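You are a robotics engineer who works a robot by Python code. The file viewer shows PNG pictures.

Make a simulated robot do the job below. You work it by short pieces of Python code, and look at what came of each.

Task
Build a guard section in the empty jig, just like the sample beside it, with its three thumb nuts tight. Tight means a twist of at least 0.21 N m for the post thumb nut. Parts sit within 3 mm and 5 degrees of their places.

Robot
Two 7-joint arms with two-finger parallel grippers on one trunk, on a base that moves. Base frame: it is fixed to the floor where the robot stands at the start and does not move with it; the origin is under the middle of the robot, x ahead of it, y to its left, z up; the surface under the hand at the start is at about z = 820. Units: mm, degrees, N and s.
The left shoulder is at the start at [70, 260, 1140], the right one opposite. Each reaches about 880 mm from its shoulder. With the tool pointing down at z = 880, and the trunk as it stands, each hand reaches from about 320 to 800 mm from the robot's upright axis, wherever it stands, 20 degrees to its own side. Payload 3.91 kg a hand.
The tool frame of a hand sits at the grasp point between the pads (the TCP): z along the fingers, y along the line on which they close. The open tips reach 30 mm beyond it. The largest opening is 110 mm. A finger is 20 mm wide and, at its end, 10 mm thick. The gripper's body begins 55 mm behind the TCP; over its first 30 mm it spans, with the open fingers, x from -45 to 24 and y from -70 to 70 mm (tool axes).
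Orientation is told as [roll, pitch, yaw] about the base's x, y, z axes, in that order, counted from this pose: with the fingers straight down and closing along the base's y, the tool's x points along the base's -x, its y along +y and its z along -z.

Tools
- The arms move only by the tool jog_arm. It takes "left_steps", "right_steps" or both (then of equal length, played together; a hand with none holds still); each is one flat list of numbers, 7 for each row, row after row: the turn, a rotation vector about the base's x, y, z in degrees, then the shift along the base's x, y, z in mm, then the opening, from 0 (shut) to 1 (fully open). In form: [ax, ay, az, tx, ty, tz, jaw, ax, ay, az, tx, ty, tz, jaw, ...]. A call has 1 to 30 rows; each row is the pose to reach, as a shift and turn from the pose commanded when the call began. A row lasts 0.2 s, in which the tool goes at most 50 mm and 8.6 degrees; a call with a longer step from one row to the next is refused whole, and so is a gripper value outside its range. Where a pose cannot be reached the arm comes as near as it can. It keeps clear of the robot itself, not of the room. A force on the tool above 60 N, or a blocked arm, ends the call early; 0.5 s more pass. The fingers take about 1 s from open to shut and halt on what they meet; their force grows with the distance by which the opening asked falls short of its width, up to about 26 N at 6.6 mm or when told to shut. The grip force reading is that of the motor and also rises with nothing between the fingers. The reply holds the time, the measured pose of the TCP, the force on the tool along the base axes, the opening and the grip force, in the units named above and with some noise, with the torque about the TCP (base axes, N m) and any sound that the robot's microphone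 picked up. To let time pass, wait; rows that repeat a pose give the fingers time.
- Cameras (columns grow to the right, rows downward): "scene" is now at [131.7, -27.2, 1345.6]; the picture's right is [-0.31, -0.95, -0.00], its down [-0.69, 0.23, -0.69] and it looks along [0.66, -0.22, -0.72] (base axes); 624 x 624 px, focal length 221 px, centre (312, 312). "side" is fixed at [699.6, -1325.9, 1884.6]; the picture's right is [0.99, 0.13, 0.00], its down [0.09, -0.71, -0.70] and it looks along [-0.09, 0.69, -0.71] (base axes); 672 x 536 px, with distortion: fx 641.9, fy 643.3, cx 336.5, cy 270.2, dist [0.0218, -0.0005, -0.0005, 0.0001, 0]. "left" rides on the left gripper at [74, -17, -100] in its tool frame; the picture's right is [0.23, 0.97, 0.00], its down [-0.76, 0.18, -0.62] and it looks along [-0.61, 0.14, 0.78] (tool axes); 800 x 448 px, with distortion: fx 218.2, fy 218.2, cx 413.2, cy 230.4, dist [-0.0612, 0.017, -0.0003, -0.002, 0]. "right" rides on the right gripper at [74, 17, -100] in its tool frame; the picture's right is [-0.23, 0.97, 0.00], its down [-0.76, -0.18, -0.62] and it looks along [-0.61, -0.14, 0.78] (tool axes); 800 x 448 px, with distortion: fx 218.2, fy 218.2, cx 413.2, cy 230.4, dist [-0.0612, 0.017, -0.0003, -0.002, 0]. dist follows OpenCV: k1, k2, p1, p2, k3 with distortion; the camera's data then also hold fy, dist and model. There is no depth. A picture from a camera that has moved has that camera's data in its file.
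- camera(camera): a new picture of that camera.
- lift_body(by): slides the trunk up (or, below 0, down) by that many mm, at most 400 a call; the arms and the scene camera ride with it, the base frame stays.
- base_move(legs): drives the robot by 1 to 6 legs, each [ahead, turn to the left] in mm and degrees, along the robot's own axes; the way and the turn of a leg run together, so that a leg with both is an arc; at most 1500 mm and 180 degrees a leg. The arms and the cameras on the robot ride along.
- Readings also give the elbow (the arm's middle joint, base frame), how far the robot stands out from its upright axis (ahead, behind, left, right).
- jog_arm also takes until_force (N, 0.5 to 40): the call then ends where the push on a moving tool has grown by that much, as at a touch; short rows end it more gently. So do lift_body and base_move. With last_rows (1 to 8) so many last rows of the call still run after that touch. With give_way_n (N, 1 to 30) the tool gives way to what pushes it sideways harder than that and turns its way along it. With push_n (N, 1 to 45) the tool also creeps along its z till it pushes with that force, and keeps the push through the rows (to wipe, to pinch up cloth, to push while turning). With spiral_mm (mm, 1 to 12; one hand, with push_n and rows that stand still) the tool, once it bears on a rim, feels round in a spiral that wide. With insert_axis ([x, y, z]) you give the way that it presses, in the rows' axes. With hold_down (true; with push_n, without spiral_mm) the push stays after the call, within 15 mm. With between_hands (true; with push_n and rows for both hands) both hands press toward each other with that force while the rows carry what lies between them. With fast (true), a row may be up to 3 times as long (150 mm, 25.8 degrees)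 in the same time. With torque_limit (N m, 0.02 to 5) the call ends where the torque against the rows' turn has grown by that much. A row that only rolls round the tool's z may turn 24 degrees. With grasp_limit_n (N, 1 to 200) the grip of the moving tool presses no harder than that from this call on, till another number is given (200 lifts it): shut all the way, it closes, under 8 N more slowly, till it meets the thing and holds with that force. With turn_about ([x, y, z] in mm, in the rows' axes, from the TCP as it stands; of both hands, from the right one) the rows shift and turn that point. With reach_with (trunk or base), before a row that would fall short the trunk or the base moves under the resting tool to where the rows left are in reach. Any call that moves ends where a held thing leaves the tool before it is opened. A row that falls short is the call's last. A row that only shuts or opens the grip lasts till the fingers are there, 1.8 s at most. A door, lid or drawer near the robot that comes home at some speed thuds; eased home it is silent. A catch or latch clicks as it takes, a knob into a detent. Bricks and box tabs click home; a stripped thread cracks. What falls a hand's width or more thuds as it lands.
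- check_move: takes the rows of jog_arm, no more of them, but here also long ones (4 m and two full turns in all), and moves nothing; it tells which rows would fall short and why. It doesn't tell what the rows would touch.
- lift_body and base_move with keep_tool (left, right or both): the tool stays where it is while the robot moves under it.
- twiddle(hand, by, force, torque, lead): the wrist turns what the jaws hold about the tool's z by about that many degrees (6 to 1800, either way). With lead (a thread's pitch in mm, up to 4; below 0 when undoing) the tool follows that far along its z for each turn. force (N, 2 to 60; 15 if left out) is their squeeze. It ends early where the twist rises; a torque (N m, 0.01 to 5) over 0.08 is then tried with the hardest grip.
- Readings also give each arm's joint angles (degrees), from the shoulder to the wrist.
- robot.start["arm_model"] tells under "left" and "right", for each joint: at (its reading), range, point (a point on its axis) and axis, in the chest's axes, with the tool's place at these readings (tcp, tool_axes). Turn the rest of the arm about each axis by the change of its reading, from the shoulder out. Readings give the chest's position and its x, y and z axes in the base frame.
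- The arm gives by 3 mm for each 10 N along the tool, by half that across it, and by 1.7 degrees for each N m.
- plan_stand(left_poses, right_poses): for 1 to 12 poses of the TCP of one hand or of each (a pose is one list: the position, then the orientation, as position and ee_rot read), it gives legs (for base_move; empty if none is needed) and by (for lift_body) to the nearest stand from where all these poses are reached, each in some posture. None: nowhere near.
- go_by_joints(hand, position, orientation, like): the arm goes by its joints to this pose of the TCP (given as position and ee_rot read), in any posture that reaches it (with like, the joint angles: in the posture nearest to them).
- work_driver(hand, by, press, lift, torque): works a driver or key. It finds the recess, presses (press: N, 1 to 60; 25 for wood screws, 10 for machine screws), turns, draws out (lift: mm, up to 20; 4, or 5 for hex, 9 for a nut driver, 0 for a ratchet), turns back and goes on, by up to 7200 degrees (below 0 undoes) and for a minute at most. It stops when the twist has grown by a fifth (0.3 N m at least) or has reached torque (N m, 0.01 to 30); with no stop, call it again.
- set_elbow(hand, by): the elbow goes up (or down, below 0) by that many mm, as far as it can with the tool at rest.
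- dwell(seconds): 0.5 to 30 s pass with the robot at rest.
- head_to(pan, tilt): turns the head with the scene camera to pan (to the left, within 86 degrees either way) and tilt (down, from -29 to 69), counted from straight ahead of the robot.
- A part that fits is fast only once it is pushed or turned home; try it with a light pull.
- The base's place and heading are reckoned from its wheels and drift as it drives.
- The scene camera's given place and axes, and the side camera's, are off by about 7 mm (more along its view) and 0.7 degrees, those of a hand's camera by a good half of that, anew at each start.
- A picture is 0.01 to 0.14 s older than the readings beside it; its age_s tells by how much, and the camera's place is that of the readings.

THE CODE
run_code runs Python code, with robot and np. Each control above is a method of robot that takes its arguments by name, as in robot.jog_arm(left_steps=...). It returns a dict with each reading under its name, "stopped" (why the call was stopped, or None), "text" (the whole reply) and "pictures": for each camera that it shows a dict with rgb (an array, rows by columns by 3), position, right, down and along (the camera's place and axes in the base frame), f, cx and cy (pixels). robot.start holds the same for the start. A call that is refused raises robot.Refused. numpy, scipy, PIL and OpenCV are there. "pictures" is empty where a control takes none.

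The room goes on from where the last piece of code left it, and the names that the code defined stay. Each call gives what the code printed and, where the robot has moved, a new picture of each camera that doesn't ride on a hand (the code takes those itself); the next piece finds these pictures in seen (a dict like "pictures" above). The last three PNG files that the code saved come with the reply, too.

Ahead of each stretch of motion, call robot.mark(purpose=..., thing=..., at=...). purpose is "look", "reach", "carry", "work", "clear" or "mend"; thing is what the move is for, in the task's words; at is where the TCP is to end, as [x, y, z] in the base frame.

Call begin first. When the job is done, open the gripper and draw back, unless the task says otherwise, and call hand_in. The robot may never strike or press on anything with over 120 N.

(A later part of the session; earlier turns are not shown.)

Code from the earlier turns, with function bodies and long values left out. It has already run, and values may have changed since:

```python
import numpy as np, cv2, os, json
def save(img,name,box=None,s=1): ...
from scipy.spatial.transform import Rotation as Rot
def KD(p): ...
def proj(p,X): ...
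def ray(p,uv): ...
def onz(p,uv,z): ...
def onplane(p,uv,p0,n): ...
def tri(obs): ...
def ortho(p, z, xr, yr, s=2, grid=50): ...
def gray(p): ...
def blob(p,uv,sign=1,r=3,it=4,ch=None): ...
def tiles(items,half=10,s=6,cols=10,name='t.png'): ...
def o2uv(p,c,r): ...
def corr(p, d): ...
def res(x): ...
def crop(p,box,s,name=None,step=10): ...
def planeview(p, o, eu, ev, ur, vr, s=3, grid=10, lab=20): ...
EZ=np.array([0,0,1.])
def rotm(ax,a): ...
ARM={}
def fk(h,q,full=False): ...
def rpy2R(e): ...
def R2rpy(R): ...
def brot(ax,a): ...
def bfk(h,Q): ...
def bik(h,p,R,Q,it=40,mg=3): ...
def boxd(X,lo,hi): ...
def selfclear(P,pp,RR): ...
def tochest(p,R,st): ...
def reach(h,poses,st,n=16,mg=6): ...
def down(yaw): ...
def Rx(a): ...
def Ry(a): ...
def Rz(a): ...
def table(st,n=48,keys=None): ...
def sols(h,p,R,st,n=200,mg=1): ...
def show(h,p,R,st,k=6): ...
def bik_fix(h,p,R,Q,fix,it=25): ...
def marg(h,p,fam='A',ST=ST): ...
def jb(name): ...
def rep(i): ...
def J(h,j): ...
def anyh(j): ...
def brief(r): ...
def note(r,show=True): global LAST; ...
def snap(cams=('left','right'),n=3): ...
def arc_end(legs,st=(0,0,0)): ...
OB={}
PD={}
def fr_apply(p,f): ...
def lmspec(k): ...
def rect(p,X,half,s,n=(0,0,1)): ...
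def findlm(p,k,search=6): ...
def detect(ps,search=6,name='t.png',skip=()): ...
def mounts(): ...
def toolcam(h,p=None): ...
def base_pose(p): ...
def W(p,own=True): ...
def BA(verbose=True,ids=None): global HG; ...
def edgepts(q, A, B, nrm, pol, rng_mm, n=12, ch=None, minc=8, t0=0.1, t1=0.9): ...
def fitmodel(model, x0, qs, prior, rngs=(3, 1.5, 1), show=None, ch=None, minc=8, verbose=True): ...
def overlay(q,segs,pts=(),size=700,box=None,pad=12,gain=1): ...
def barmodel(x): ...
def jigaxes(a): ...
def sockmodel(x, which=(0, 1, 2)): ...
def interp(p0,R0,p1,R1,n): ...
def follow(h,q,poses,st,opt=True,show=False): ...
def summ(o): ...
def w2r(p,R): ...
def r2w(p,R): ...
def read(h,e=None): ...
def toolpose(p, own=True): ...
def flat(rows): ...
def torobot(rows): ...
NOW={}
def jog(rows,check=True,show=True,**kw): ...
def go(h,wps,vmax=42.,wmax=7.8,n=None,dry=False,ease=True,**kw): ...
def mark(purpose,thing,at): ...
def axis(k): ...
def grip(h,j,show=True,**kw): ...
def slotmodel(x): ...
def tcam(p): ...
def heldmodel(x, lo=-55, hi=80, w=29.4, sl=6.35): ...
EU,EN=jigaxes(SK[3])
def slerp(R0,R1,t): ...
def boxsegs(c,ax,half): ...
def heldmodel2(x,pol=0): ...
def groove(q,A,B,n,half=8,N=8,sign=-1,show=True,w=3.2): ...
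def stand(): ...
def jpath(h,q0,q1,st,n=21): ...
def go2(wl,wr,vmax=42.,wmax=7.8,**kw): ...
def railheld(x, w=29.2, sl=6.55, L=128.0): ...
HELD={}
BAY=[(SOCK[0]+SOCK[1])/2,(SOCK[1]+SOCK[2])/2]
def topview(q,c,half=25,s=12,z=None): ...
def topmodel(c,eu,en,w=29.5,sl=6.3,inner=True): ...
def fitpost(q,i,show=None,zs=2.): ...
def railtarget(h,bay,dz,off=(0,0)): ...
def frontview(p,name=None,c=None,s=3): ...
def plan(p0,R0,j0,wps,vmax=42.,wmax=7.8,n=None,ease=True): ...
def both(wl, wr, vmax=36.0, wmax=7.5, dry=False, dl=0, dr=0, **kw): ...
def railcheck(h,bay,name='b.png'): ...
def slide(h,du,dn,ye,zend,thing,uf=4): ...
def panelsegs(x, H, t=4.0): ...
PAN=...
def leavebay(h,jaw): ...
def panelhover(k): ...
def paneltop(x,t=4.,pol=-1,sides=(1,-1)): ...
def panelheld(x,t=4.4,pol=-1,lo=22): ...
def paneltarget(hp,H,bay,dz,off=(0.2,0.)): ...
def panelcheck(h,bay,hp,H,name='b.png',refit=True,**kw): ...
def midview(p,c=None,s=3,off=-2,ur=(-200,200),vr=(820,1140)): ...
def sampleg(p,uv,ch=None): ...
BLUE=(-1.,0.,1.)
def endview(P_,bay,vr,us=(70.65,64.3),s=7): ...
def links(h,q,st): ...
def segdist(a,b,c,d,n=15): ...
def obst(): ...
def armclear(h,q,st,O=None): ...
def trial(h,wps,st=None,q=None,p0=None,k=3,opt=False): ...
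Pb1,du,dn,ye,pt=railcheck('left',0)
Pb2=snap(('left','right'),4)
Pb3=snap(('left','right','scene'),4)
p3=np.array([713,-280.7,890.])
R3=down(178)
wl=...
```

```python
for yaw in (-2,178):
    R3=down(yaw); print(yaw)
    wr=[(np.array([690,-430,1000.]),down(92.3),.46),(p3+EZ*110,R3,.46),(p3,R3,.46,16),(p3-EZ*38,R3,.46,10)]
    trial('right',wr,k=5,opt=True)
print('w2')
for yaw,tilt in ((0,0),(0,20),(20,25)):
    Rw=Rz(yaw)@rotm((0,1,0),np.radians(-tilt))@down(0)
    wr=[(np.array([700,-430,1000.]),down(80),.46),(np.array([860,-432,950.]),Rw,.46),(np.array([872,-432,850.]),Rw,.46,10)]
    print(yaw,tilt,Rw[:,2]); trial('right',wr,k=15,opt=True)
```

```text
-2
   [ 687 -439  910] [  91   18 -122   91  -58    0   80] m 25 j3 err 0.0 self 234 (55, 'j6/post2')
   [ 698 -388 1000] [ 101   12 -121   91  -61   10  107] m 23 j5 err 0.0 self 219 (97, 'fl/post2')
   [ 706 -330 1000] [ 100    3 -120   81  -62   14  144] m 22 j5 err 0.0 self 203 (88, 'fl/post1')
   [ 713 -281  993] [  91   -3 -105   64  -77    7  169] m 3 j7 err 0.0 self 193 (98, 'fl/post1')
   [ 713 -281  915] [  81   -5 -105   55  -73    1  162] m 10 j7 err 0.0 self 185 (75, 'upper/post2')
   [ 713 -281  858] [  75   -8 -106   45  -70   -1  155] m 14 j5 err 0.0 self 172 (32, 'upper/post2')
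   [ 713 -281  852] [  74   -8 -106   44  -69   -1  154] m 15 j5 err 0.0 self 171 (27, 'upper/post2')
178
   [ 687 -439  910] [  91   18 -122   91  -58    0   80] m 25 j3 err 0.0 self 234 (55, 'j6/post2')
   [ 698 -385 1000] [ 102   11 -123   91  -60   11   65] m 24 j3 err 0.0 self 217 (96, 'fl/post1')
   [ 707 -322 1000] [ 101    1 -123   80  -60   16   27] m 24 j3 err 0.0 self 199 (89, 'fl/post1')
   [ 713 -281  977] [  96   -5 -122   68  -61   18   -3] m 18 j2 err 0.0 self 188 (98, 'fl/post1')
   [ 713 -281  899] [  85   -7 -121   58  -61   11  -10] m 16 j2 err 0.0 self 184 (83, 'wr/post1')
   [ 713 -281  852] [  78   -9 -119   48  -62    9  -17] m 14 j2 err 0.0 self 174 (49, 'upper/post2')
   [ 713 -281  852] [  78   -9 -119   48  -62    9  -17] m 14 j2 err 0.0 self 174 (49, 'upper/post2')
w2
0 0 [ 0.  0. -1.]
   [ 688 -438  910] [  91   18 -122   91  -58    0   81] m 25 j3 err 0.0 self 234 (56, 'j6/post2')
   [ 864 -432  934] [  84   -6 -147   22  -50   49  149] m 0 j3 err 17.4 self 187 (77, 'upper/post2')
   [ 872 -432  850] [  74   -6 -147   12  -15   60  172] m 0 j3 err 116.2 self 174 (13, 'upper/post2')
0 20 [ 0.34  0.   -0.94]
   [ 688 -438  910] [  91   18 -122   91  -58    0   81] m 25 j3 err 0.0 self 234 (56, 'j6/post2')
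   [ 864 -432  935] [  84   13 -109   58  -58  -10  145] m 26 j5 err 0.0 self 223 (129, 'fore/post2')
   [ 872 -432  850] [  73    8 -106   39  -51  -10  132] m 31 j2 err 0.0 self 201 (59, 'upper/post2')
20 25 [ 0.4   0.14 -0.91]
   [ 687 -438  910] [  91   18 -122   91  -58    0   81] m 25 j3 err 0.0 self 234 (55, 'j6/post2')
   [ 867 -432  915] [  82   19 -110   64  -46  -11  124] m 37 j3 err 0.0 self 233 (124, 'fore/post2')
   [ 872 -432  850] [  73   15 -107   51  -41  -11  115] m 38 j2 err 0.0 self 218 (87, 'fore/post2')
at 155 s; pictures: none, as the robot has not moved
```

```python
pr=np.array([685.5,-438.5,852.]); Rr=down(92.3)
mark('reach','mid rail (right bay)',pr)
pl,Rl=NOW['left']
r=both([(np.r_[pl[:2],1072],Rl,.40,12)],[(pr,Rr,.46,10)],until_force=5)
if not r['stopped']:
    r=grip('right',0)
    P_=snap(('right',),4)['right']
    HELD['right']=fitmodel(railheld,[64,0,14.3,0,0],[tcam(P_)],(3,1,1,1,.15),rngs=(2,1.5,1),show='a.png')
```

```text
{'left': 5, 'right': 5}
t=157.2 stop=None
 L p=[549.0, -226.5, 1072.5] e=[0.0, -0.3, 92.8] F=[0.3, 0.1, 0.8] T=[0.01, 0.01, -0.05] w=44.6 g=0.1 q=[111, 5, -114, 116, -62, 10, -77]
 R p=[686.4, -432.4, 851.1] e=[0.0, -0.3, 92.4] F=[0.2, -0.2, -0.5] T=[0.0, 0.0, 0.04] w=50.0 g=0.1 q=[83, 17, -122, 84, -55, -3, 75]
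 base [144.6, -343.8, 9.0] chest [141.9, -343.4, 1316.8]
 left joints allow a turn about the tool's z of: [100.0, -250.0]
 right joints allow a turn about the tool's z of: [110.0, -260.0]
 stops so far: 1, the hardest at 64 N
  left aim [ 547.09 -231.61 1072.  ] read [ 547.47 -231.92 1072.5 ] rot err [ 0.06 -0.05  0.05]
  right aim [ 685.5 -438.5  852. ] read [ 684.11 -438.33  851.1 ] rot err [ 0.3   0.01 -0.11]
t=157.9 stop=None
 L p=[549.1, -226.7, 1072.4] e=[0.0, -0.3, 92.8] F=[-0.2, -0.2, 0.3] T=[0.02, 0.0, 0.01] w=44.6 g=0.1 q=[111, 5, -114, 116, -62, 10, -77]
 R p=[688.5, -432.1, 852.9] e=[0.0, -0.3, 92.3] F=[-0.4, -0.9, 0.1] T=[-0.04, 0.01, -0.01] w=29.5 g=26.2 q=[83, 17, -122, 84, -55, -3, 75]
 base [144.6, -343.8, 9.0] chest [141.7, -343.7, 1316.9]
 left_mean force: [-0.04, -0.12, -0.25]
 right_mean force: [0.07, 0.13, 0.37]
 right joints allow a turn about the tool's z of: [110.0, -260.0]
 stops so far: 1, the hardest at 64 N
  right aim [ 685.5 -438.5  852. ] read [ 686.21 -438.03  852.9 ] rot err [ 0.3   0.01 -0.21]
fit [64.    0.22 13.52 -0.08 -0.05] sd [0.04 0.04 0.25 0.05 0.17]
at 158 s; pictures: scene, side, a.png
```

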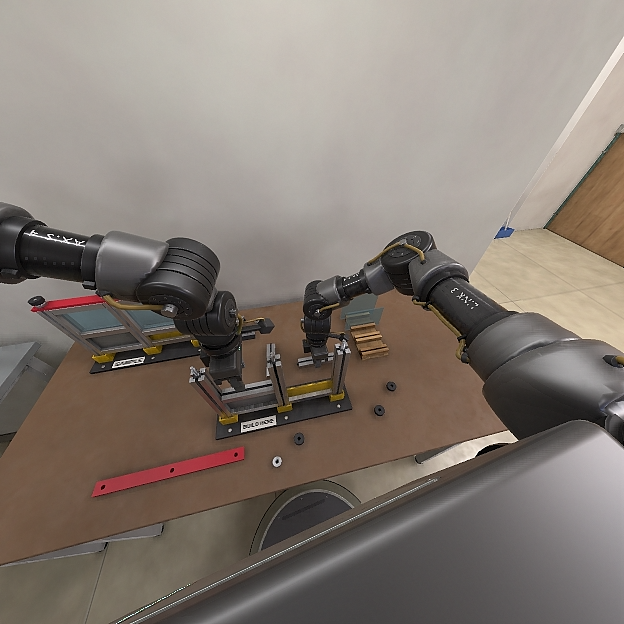

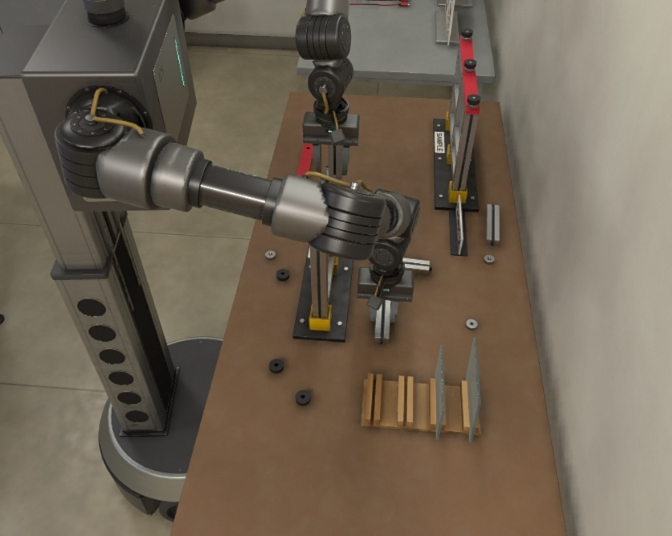

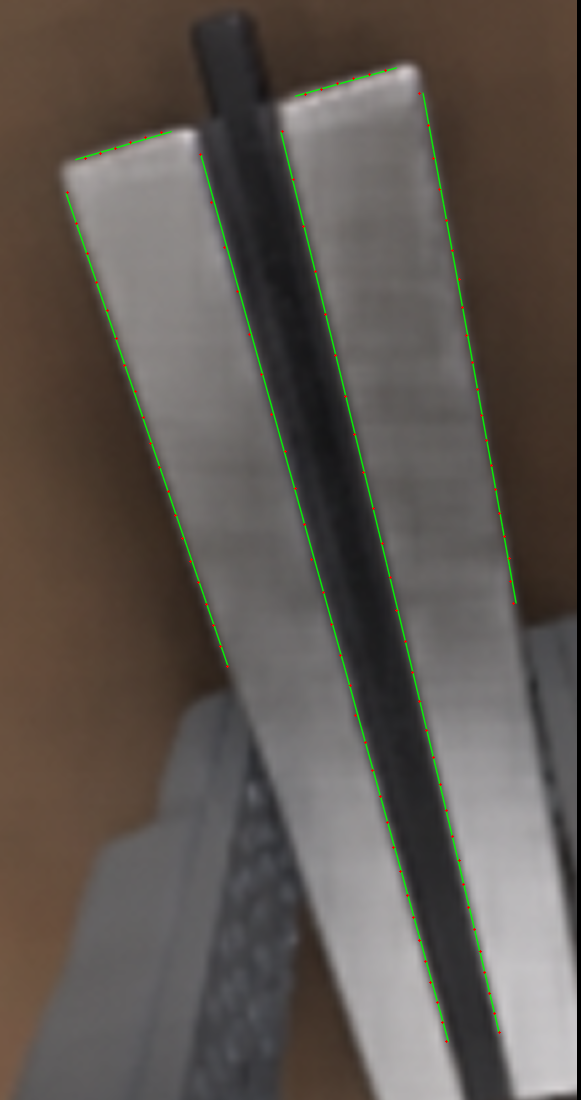

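```python
pl,Rl=NOW['left']; pr,Rr=NOW['right']
a,Ra=railtarget('right',1,47); b,_=railtarget('right',1,5)
wr=[(pr+EZ*25,Rr,0,20),(np.array([682,-436,1030.]),Rr,0),(np.array([655,-420,1160.]),Ra,0),(np.r_[a[0]+40,a[1]-3,a[2]+6],Ra,0),(a,Ra,0,22),(b,Ra,0,10)]
PARK=np.array([530,20,1190.])
wl=[(np.r_[pl[:2],1150],Rl,.4),(np.array([543,-170,1190.]),Rl,.46),(PARK,Rl,.46)]
trial('right',wr,k=4); trial('left',wl,k=4)
mark('carry','mid rail (right bay)',b)
r=both(wl,wr)
Pb4,du,dn,ye,pt=railcheck('right',1)
```

```text
[ 686 -438  862] [  84   17 -122   84  -56   -3   75] m 25 j3 err 0.0 self 230 (51, 'j6/post2')
   [ 683 -437  994] [  98   20 -116   98  -66    4   83] m 18 j5 err 0.0 self 238 (64, 'fl/post2')
   [ 658 -422 1157] [ 115   21 -108  106  -76   20   91] m 8 j5 err 0.0 self 223 (121, 'fl/post2')
   [ 558 -394 1169] [117  18 -99 125 -74  20 115] m 10 j5 err 0.0 self 187 (113, 'fl/post2')
   [ 553 -394 1130] [ 112   17 -102  127  -73   14  116] m 11 j5 err 0.0 self 190 (79, 'fl/post1')
   [ 553 -394 1124] [ 112   17 -102  127  -73   13  116] m 11 j5 err 0.0 self 192 (74, 'fl/post1')
   [ 547 -232 1092] [ 113    6 -112  117  -62   12  -77] m 22 j5 err 0.0 self 192 (48, 'fl/post0')
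   [ 541 -145 1190] [ 126   21 -110  123  -67   25  -85] m 17 j5 err 0.0 self 207 (116, 'fl/post0')
   [ 531    6 1190] [ 130   41 -119  124  -73   24 -108] m 11 j5 err 0.0 self 258 (175, 'fl/post0')
   [ 530   20 1190] [ 131   43 -120  123  -74   24 -110] m 10 j5 err 0.0 self 263 (184, 'fl/post0')
{'left': 12, 'right': 19}
t=162.1 stop=None
 L p=[530.9, 23.9, 1190.5] e=[0.1, 0.1, 92.6] F=[-0.7, 0.8, 0.2] T=[-0.04, 0.02, 0.02] w=50.4 g=0.1 q=[131, 43, -119, 123, -74, 24, -110]
 R p=[554.1, -389.2, 1126.0] e=[-0.1, -0.3, 92.4] F=[0.7, -0.5, -1.6] T=[0.0, -0.01, -0.01] w=29.4 g=26.6 q=[117, 16, -108, 128, -66, 14, 117]
 base [144.6, -343.8, 9.0] chest [142.7, -344.0, 1315.0]
 left joints allow a turn about the tool's z of: [60.0, -280.0]
 right joints allow a turn about the tool's z of: [50.0, -290.0]
 stops so far: 1, the hardest at 64 N
  left aim [ 530.   20. 1190.] read [ 530.3    18.55 1190.5 ] rot err [-0.34  0.03 -0.15]
  right aim [ 553.13 -393.65 1124.12] read [ 551.97 -394.64 1126.  ] rot err [ 0.3  -0.09  0.02]
['j2n', 'j3n', 'n1', 'w1', 'w2'] [-0.01  0.04 -0.06 -0.07 -0.12  0.41]
fit [  -0.23   -0.64 1085.25    0.4 ] sd [0.04 0.08 0.39 0.15]
fit [63.99  0.33 12.5  -0.24 -2.62] sd [0.07 0.09 0.86 0.12 0.97]
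rail against the near post: EU 0.58 EN 0.07, yaw 0.34 pitch -2.90, clear above 4.9
at 162 s; pictures: scene, side, b.png
```

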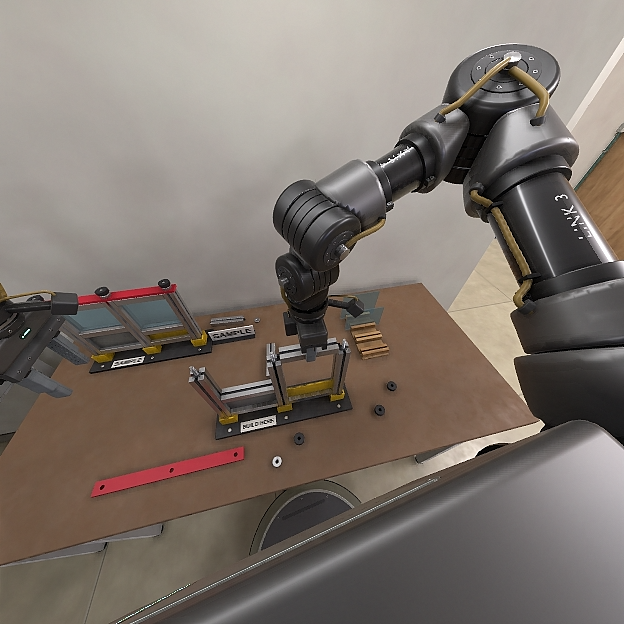

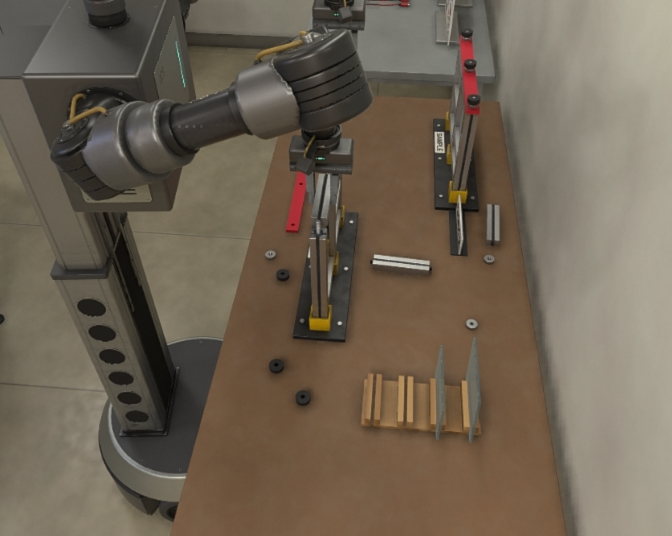

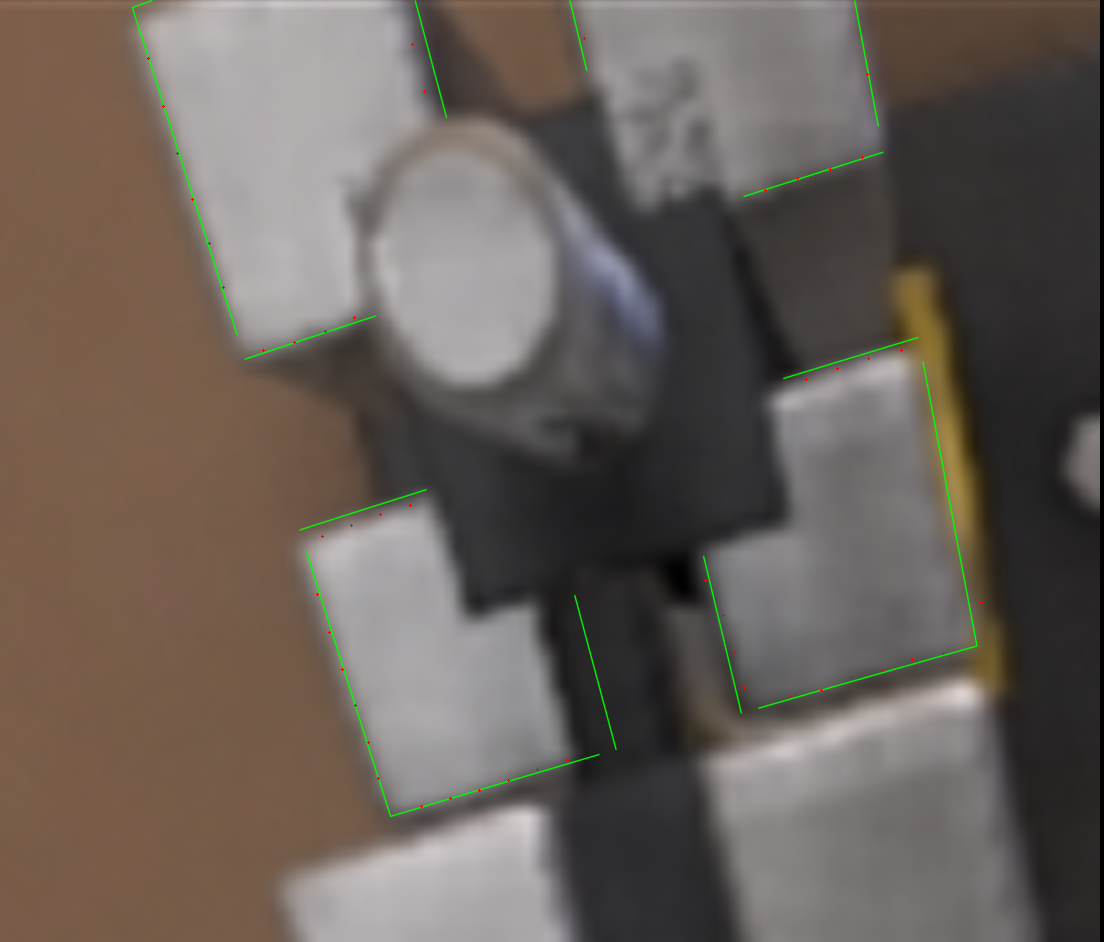

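```python
h0=np.array([64.,0.22,13.52,-0.08,-0.05])
sg=[(e[0],e[1]) for e in railheld(h0)]
save(np.hstack([overlay(tcam(p),sg,size=900,box=(320,20,470,240)) for p in (P_,Pb4)]),'a.png')
save(midview(snap(('scene',),4)['scene'],off=-15,ur=(-30,200),vr=(1040,1160),s=5),'c.png')
```

```text
at 162 s; pictures: a.png, c.png
```

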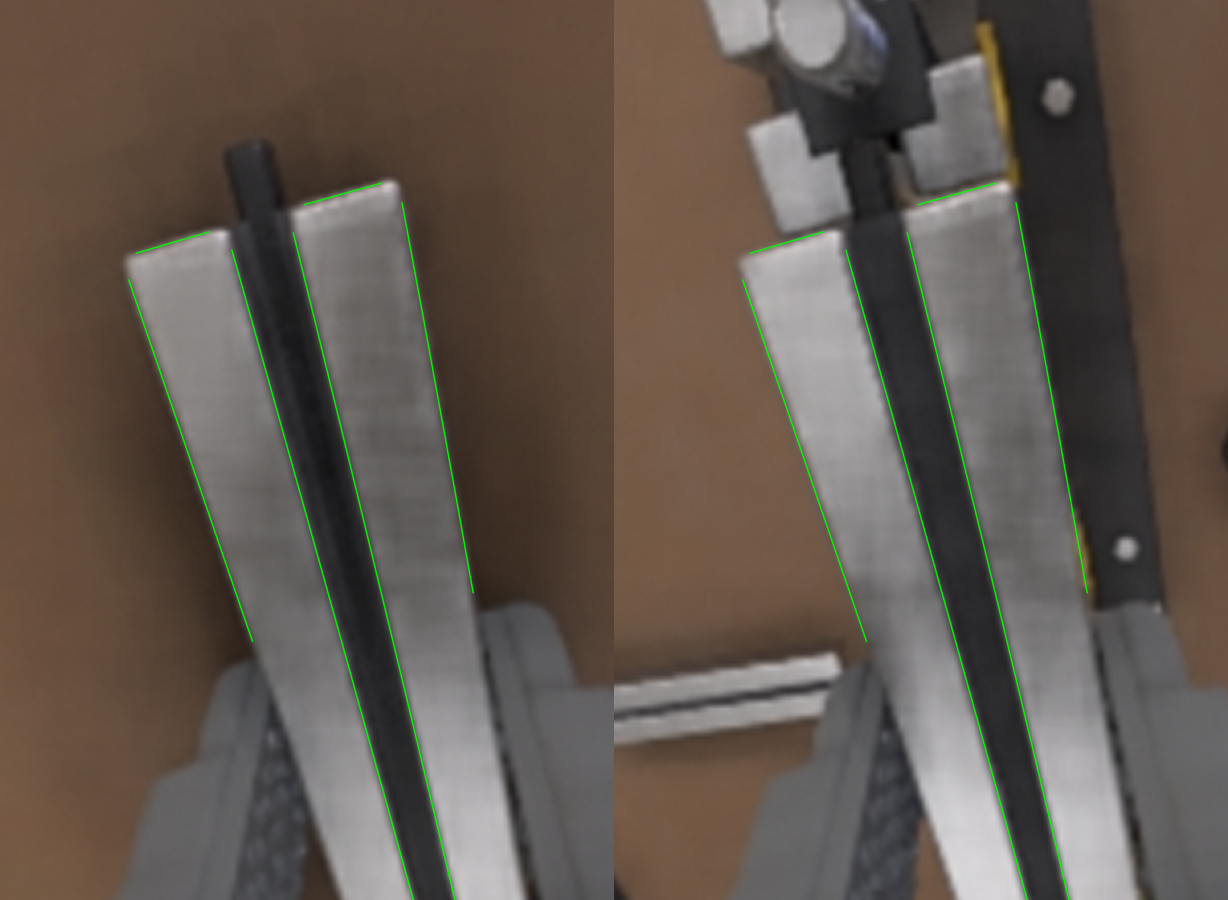

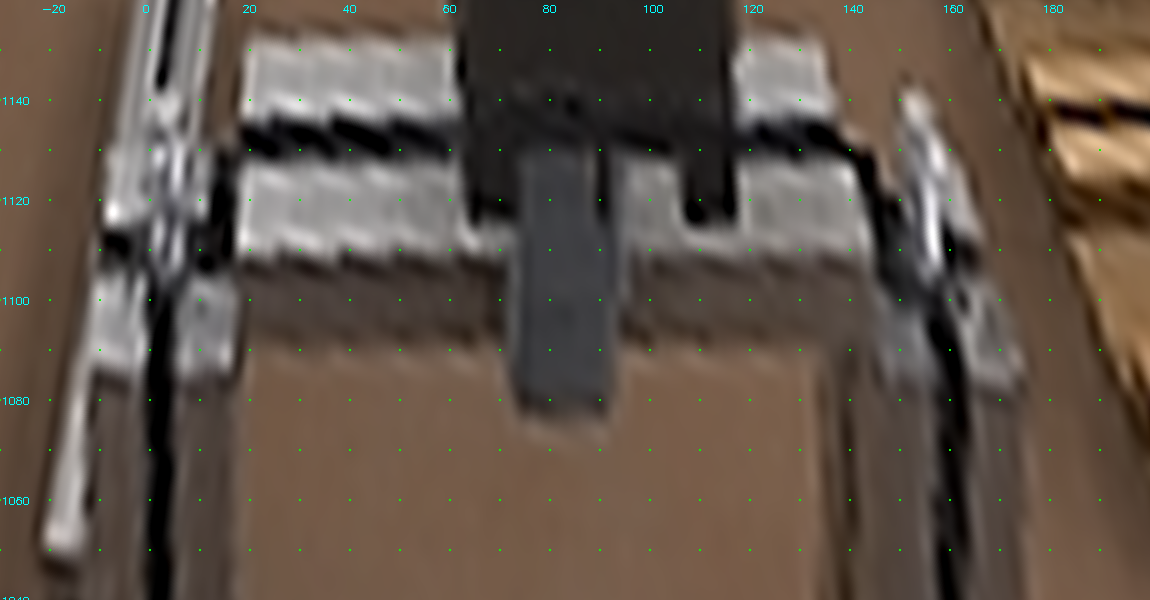

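```python
def railerr(P_,bay,hd):
    q=W(P_); p,R=toolpose(P_); sgn=1 if R[:,0]@EU>0 else -1; i=bay+1 if sgn>0 else bay
    xp=fitpost(q,i,None,zs=.6)
    Rh=R@Rot.from_euler('zy',hd[3:5],degrees=True).as_matrix()
    ctr=p+R@np.array([0,hd[1],hd[2]])+Rh[:,0]*(hd[0]-64)
    e=ctr+Rh[:,0]*64; yawerr=np.degrees(np.arctan2(Rh[:,0]@EN*sgn,Rh[:,0]@EU*sgn))
    du=(ctr-BAY[bay])@EU-xp[0]; dn=(e-BAY[bay])@EN-xp[1]; dc=(ctr-BAY[bay])@EN-xp[1]
    print('EU %.2f EN near end %.2f middle %.2f yaw %.2f clear %.1f'%(du,dn,dc,yawerr,e[2]-20-xp[2])); return du,dn,dc,yawerr
HELD['right']=h0
du,dn,dc,ye=railerr(Pb4,1,h0)
r=slide('right',du,dn if abs(ye)<=.2 else dc,ye,1031,'mid rail (right bay)')
```

```text
fit [  -0.23   -0.64 1085.25    0.4 ] sd [0.04 0.08 0.39 0.15]
EU 0.59 EN near end 0.01 middle -0.19 yaw 0.18 clear 6.7
t=166.5 stop=None
 L p=[530.8, 23.8, 1190.4] e=[0.1, 0.0, 92.7] F=[-0.2, 0.3, 0.6] T=[0.02, 0.0, 0.0] w=50.4 g=0.1 q=[131, 43, -119, 123, -74, 24, -110]
 R p=[555.2, -387.8, 1029.3] e=[-0.1, -0.3, 92.3] F=[-0.5, -0.7, -1.3] T=[-0.02, 0.03, 0.02] w=29.4 g=26.4 q=[105, 13, -115, 124, -64, 0, 115]
 base [144.6, -343.8, 9.0] chest [142.5, -344.0, 1315.2]
 right joints allow a turn about the tool's z of: [50.0, -290.0]
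 stops so far: 1, the hardest at 64 N
  right aim [ 552.25 -393.52 1031.  ] read [ 553.08 -393.24 1029.3 ] rot err [ 0.01  0.02 -0.25]
at 167 s; pictures: scene, side
```

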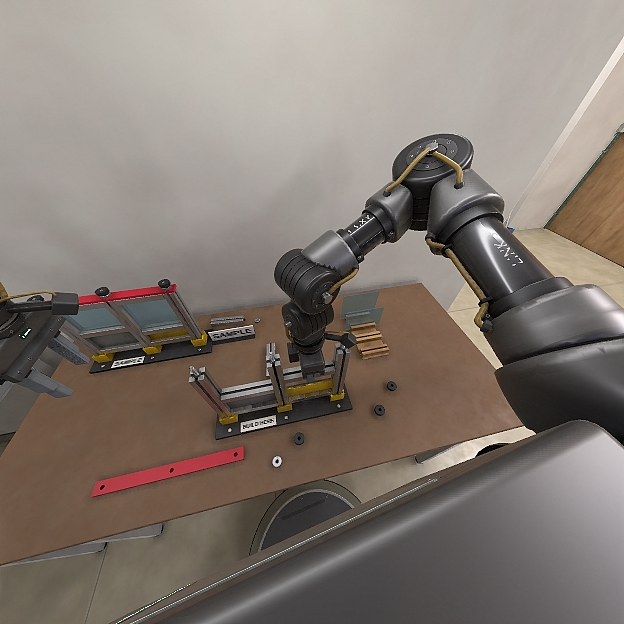

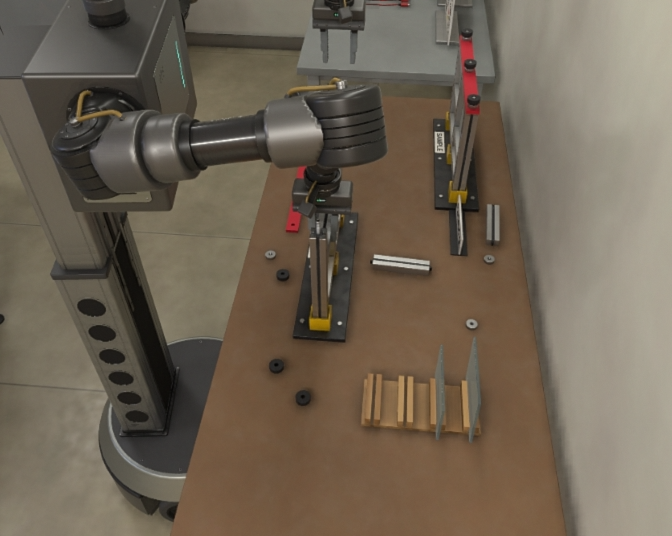

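```python
mark('clear','mid rail (right bay)',NOW['right'][0])
r=grip('right',.40)
Pb5=snap(('right','scene'),4)
detect([Pb5['right'],Pb5['scene']],search=5,name=None); BA(0)
print({c:list(OB[Pb5[c]['id']]) for c in Pb5})
frontview(Pb5['scene'],'b.png')
save(endview(Pb5['right'],1,(925,975),us=(64.3,),s=10),'a.png')
```

```text
t=167.3 stop=None
 L p=[530.8, 23.9, 1190.4] e=[0.1, 0.0, 92.7] F=[0.1, 0.0, 0.0] T=[-0.02, 0.0, 0.03] w=50.4 g=0.0 q=[131, 43, -119, 123, -74, 24, -110]
 R p=[555.5, -387.6, 1028.8] e=[0.0, -0.3, 92.4] F=[-0.2, -0.3, -0.4] T=[0.05, -0.01, -0.02] w=44.1 g=0.0 q=[105, 13, -115, 124, -64, 0, 115]
 base [144.6, -343.8, 9.0] chest [142.5, -344.0, 1315.3]
 left_mean force: [-0.03, 0.07, -0.33]
 right_mean force: [0.28, 0.25, -0.35]
 right joints allow a turn about the tool's z of: [50.0, -290.0]
 stops so far: 1, the hardest at 64 N
  right aim [ 552.25 -393.52 1031.  ] read [ 553.38 -393.04 1028.8 ] rot err [ 0.01  0.12 -0.15]
{'right': ['j1n', 'j2f', 'j3n', 'n1', 'w1', 'w2', 'w3'], 'scene': ['h1', 'h2', 'h3', 'j1n', 'j2n', 'j3n', 'n1', 'n2', 'n3', 's1', 's2', 's3', 'w1']}
at 167 s; pictures: scene, side, b.png, a.png
```

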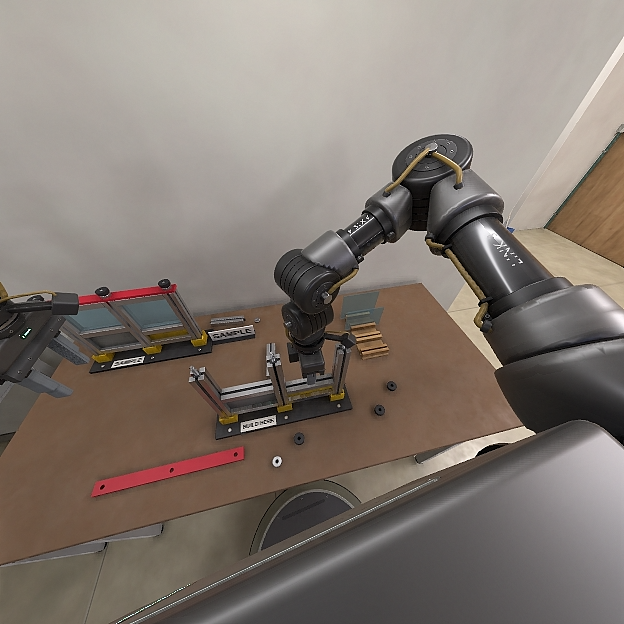

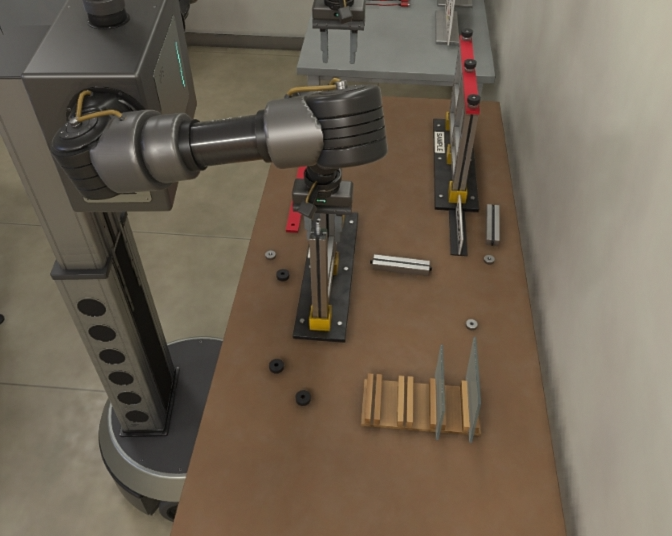

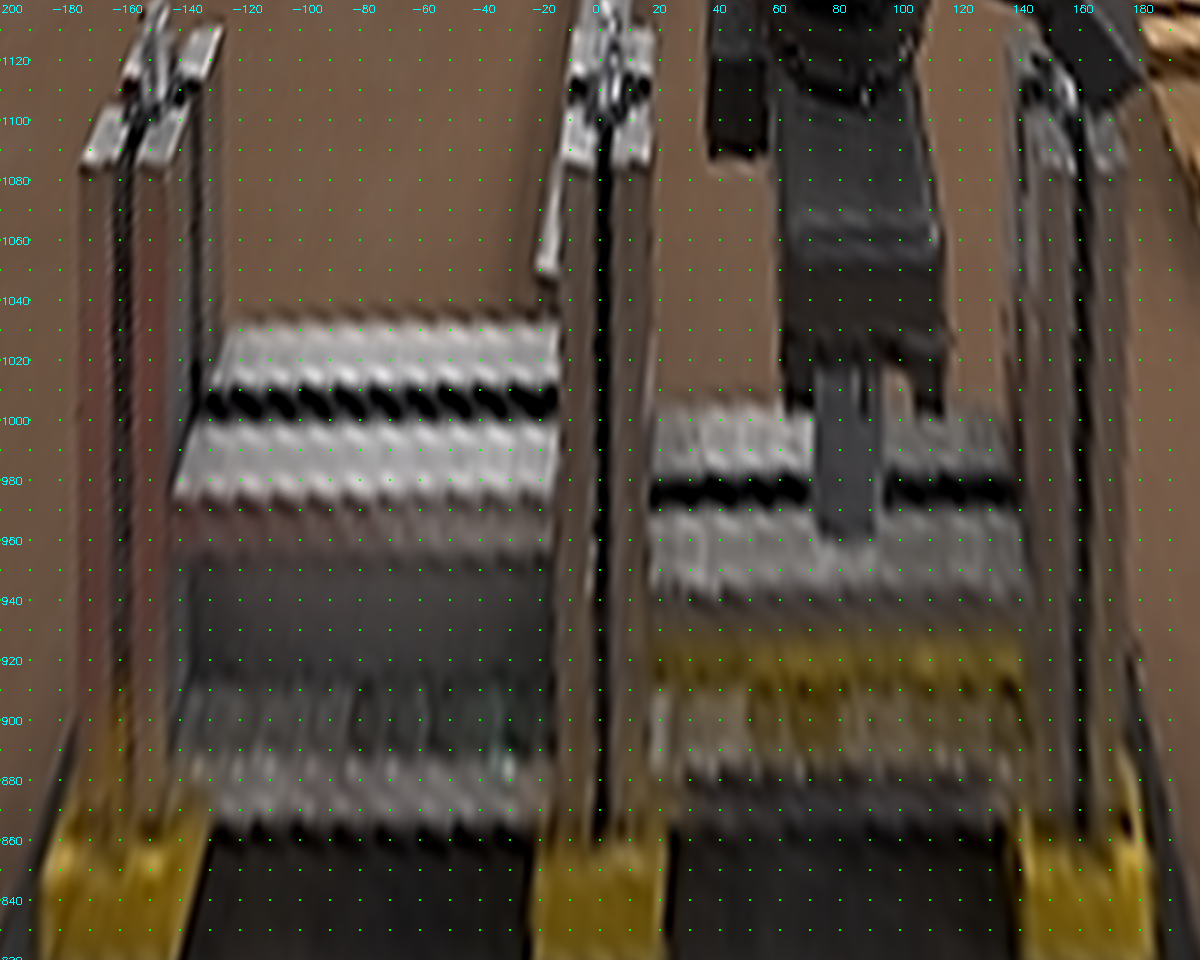

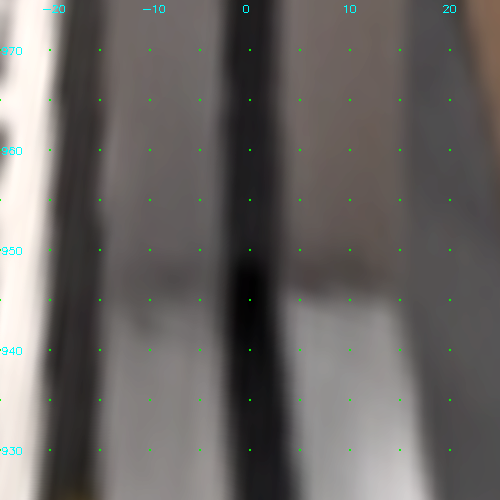

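```python
NOW['right']=toolpose(Pb5['right'])
ph,Rh_=panelhover('Pc')
wr=leavebay('right',.4)+[(np.array([680,-500,1140.]),Rh_,.27),(ph+EZ*70,Rh_,.27),(ph,Rh_,.27,14)]
trial('right',wr,k=4)
mark('reach','short clear panel',ph)
r=go('right',wr)
Pb6=snap(('right',),5)['right']
detect([Pb6],search=5,name=None); BA(0); print(list(OB[Pb6['id']]),PD.get(Pb6['id']))
save(crop(Pb6,(250,0,560,290),4,step=0),'a.png')
```

```text
[ 553 -393 1038] [ 106   13 -115  125  -64    1  115] m 19 j4 err 0.0 self 206 (17, 'fl/post1')
   [ 554 -393 1113] [ 115   15 -109  127  -65   12  117] m 17 j4 err 0.0 self 193 (65, 'fl/post1')
   [ 647 -468 1144] [ 119   27 -115  114  -69   19   92] m 15 j5 err 0.0 self 233 (97, 'fl/post2')
   [ 754 -585 1109] [ 116   34 -127   91  -68   21   61] m 16 j5 err 0.0 self 254 (181, 'fl/post2')
   [ 803 -645 1033] [ 106   34 -133   73  -61   22   47] m 14 j3 err 0.0 self 262 (233, 'fl/post2')
   [ 803 -645  978] [ 100   33 -133   71  -57   20   47] m 14 j3 err 0.0 self 263 (227, 'wr/post2')
   [ 803 -645  970] [  99   33 -133   70  -56   19   47] m 14 j3 err 0.0 self 263 (225, 'wr/post2')
t=172.2 stop=None
 L p=[530.9, 23.7, 1190.4] e=[0.1, 0.0, 92.7] F=[0.4, -0.4, -1.2] T=[0.0, -0.04, 0.01] w=50.4 g=0.0 q=[131, 43, -119, 124, -74, 24, -110]
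 R p=[806.2, -639.5, 971.5] e=[0.1, 0.3, 92.2] F=[0.3, -0.6, 0.3] T=[-0.03, -0.01, -0.02] w=29.2 g=0.0 q=[95, 34, -123, 68, -64, 15, 42]
 base [144.6, -343.8, 9.0] chest [143.8, -344.0, 1315.1]
 right joints allow a turn about the tool's z of: [140.0, -220.0]
 stops so far: 1, the hardest at 64 N
  right aim [ 803.3 -645.   970. ] read [ 803.17 -645.86  971.5 ] rot err [-0.3   0.09 -0.21]
['n2', 'n3'] [ 0.   -0.08  0.   -0.19 -0.03  0.24]
at 172 s; pictures: scene, side, a.png
```

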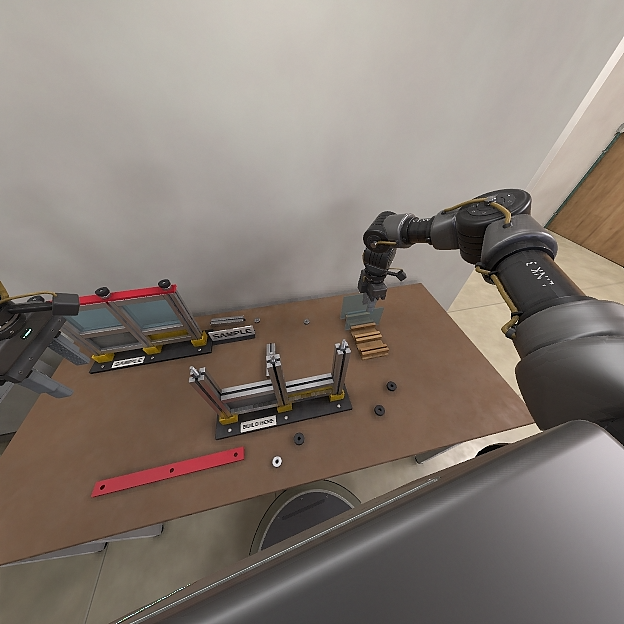

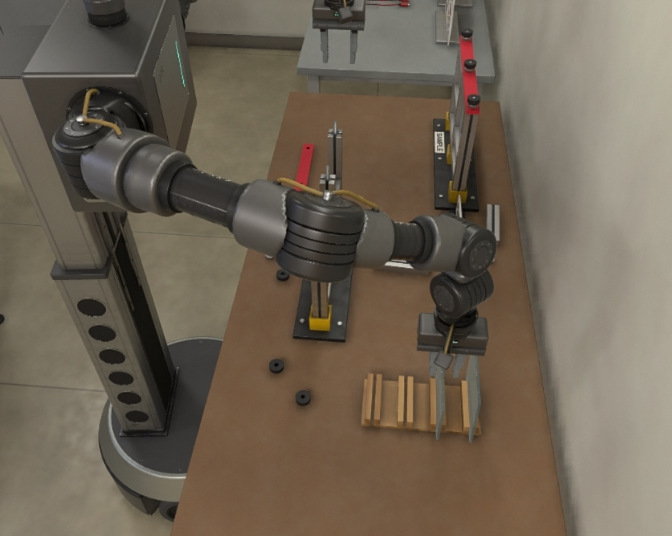

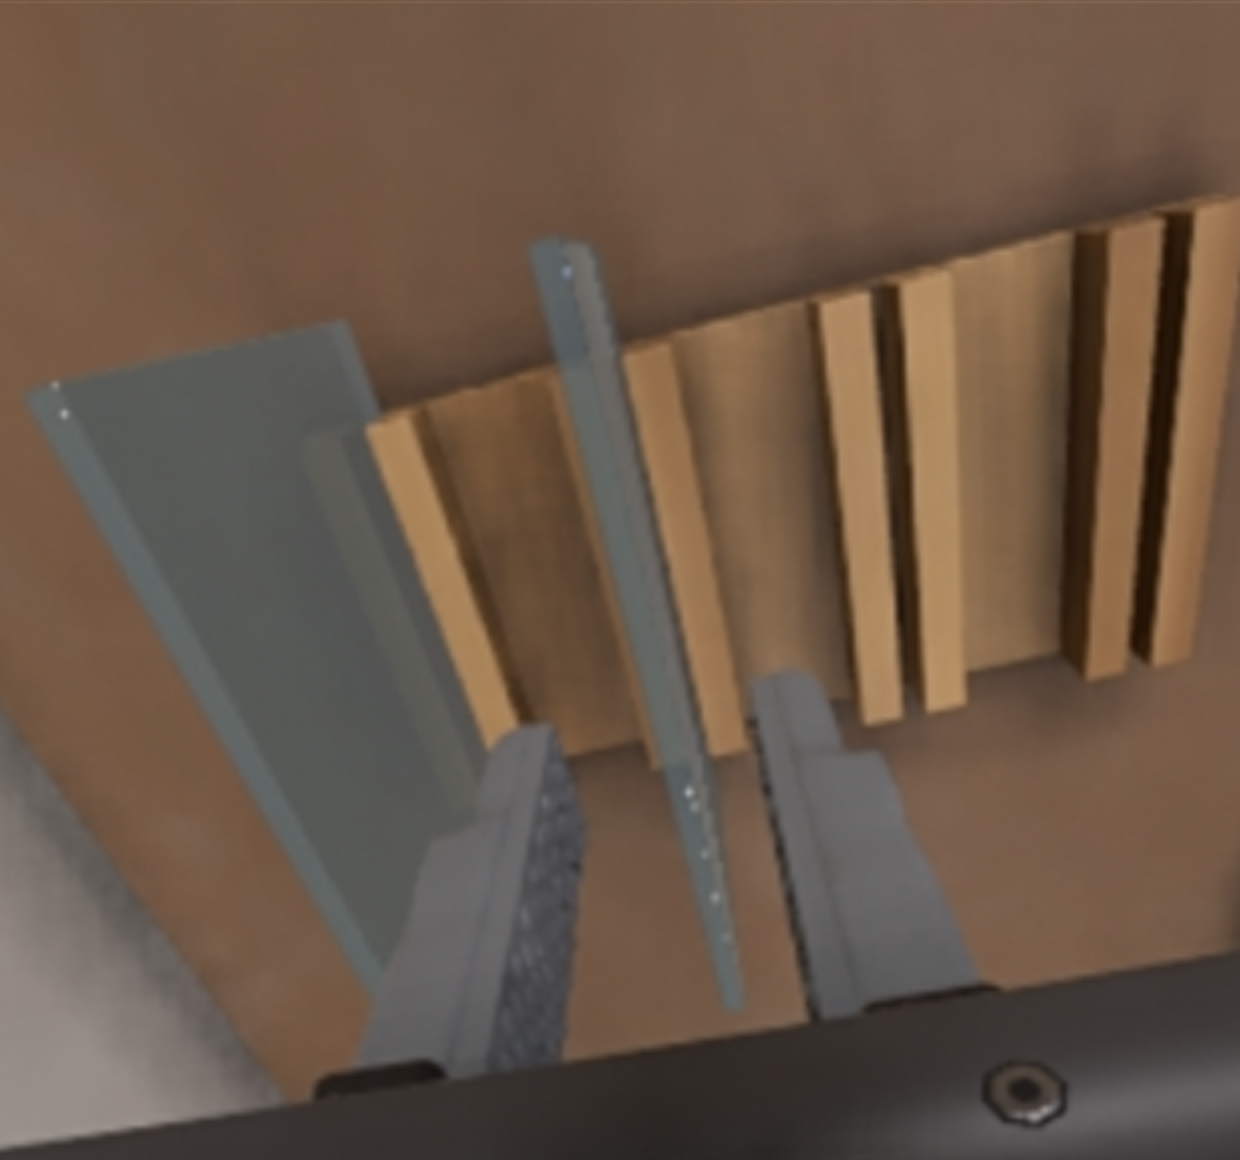

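```python
print(BLUE)
q=W(Pb6)
def pbox(x,H):
    eu,en=jigaxes(x[3]); up=EZ*np.cos(np.radians(x[4]))+en*np.sin(np.radians(x[4])); n=np.cross(up,eu); c=np.array(x[:3])-up*H/2
    return boxsegs(c,np.array([eu,n,up]),(70.65,2,H/2))
save(overlay(q,pbox(PAN['Pc'][:5],101)+pbox(PAN['Pt'][:5],131),size=1300,box=(250,40,480,270)),'a.png')
print(toolpose(Pb6)[0])
```

```text
(-1.0, 0.0, 1.0)
[ 803.62 -645.3   970.97]
at 172 s; pictures: a.png
```

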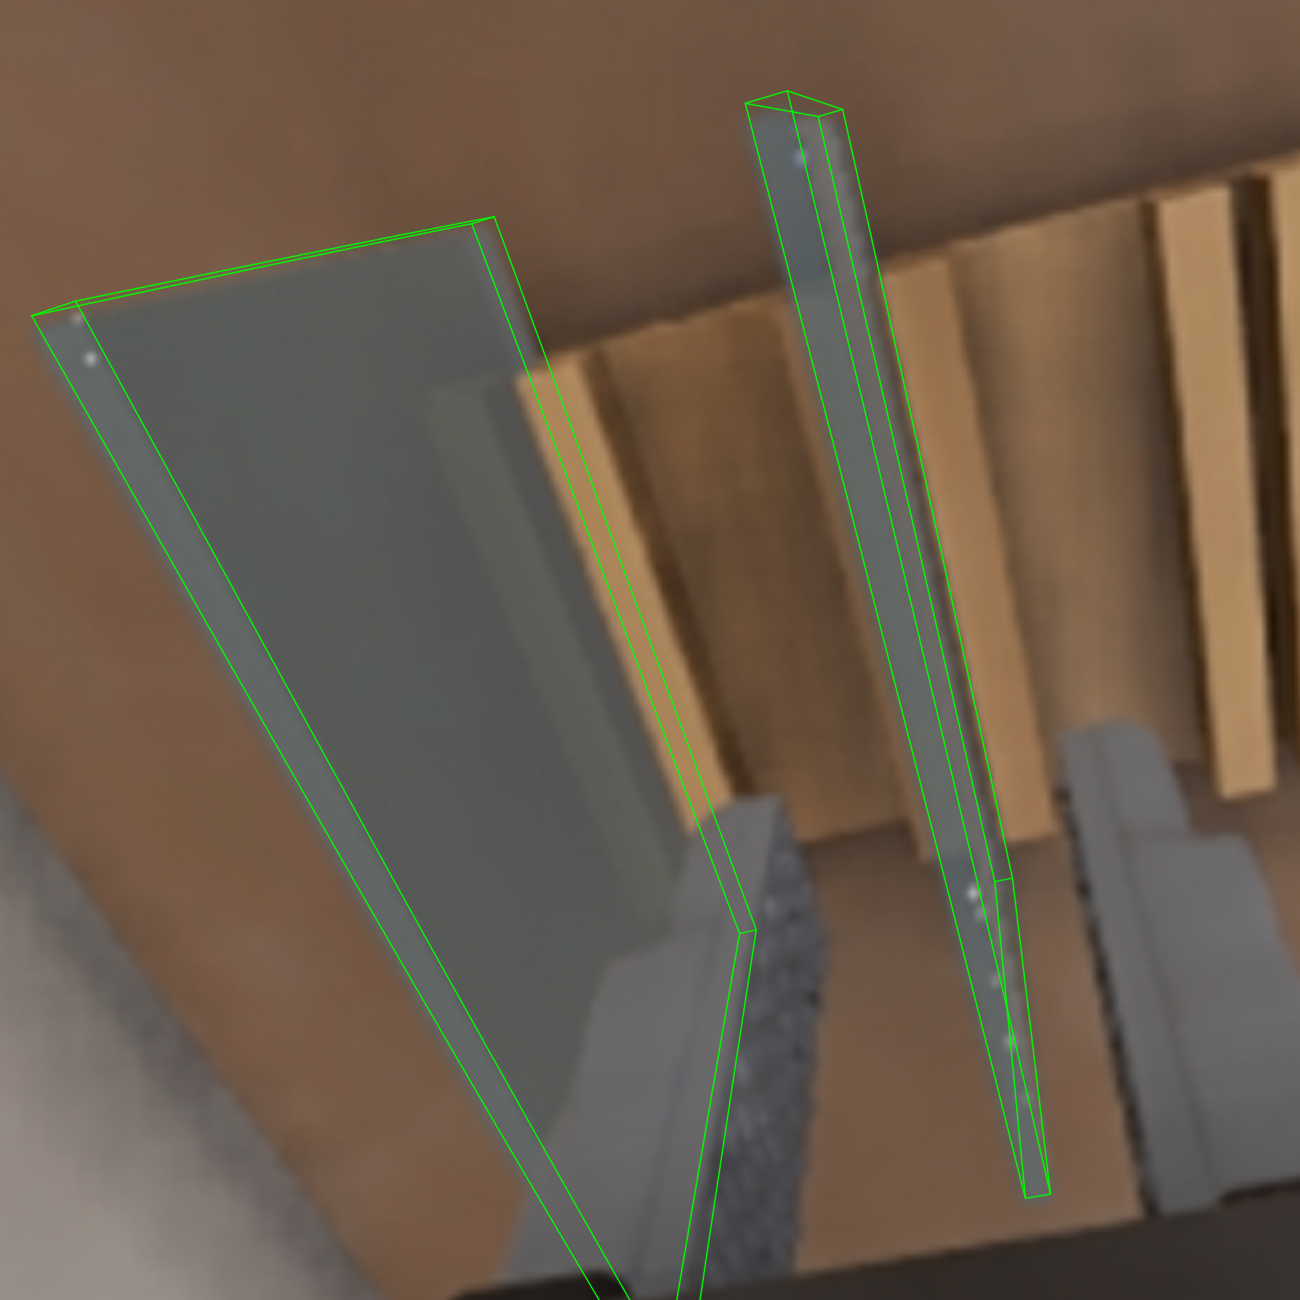

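```python
def clearmodel(x,H=101,bottom=True,far=True,side=False):
    eu,en=jigaxes(x[3]); up=EZ*np.cos(np.radians(x[4]))+en*np.sin(np.radians(x[4])); n=np.cross(up,eu); c=np.array(x[:3]); w=70.65
    E=[(c-eu*w*(1 if far else 0)+n*2,c+eu*w+n*2,n,-1,30,{'t0':.03,'t1':.97})]
    E.append((c+eu*w-n*2,c+eu*w+n*2,eu,-1,4,{'t0':.5,'t1':.8}))
    if far: E.append((c-eu*w-n*2,c-eu*w+n*2,-eu,-1,3,{'t0':.35,'t1':.65}))
    if bottom: E.append((c-up*H+eu*52-n*2,c-up*H+eu*w-n*2,-n,-1,8))
    if side: E.append((c+eu*w,c+eu*w-up*H,eu,-1,16))
    return E
xc=fitmodel(clearmodel,[803.3,-643.3,926,2.2,0],[q],(3,3,1,1,1),rngs=(2,1.2,1),ch=BLUE,minc=4,verbose=2,show='a.png')
xt=fitmodel(lambda x:clearmodel(x,131,True,False,True),[859.5,-641,955,2.2,-1.5],[q],(3,3,.3,1,1),rngs=(2,1.2,1),ch=BLUE,minc=4,verbose=2,show='b.png')
```

```text
fit [ 803.74 -643.87  926.35    2.24    0.21] sd [0.05 0.07 0.22 0.06 0.08]
   c0/e0:30,-0.01 c0/e1:4,-0.01 c0/e2:3,-0.01 c0/e3:8,0.00
fit [ 860.44 -641.82  954.99    2.15   -1.69] sd [0.21 0.05 0.3  0.1  0.07]
   c0/e0:30,0.00 c0/e1:4,0.13 c0/e2:8,0.04 c0/e3:16,-0.03
at 172 s; pictures: a.png, b.png
```

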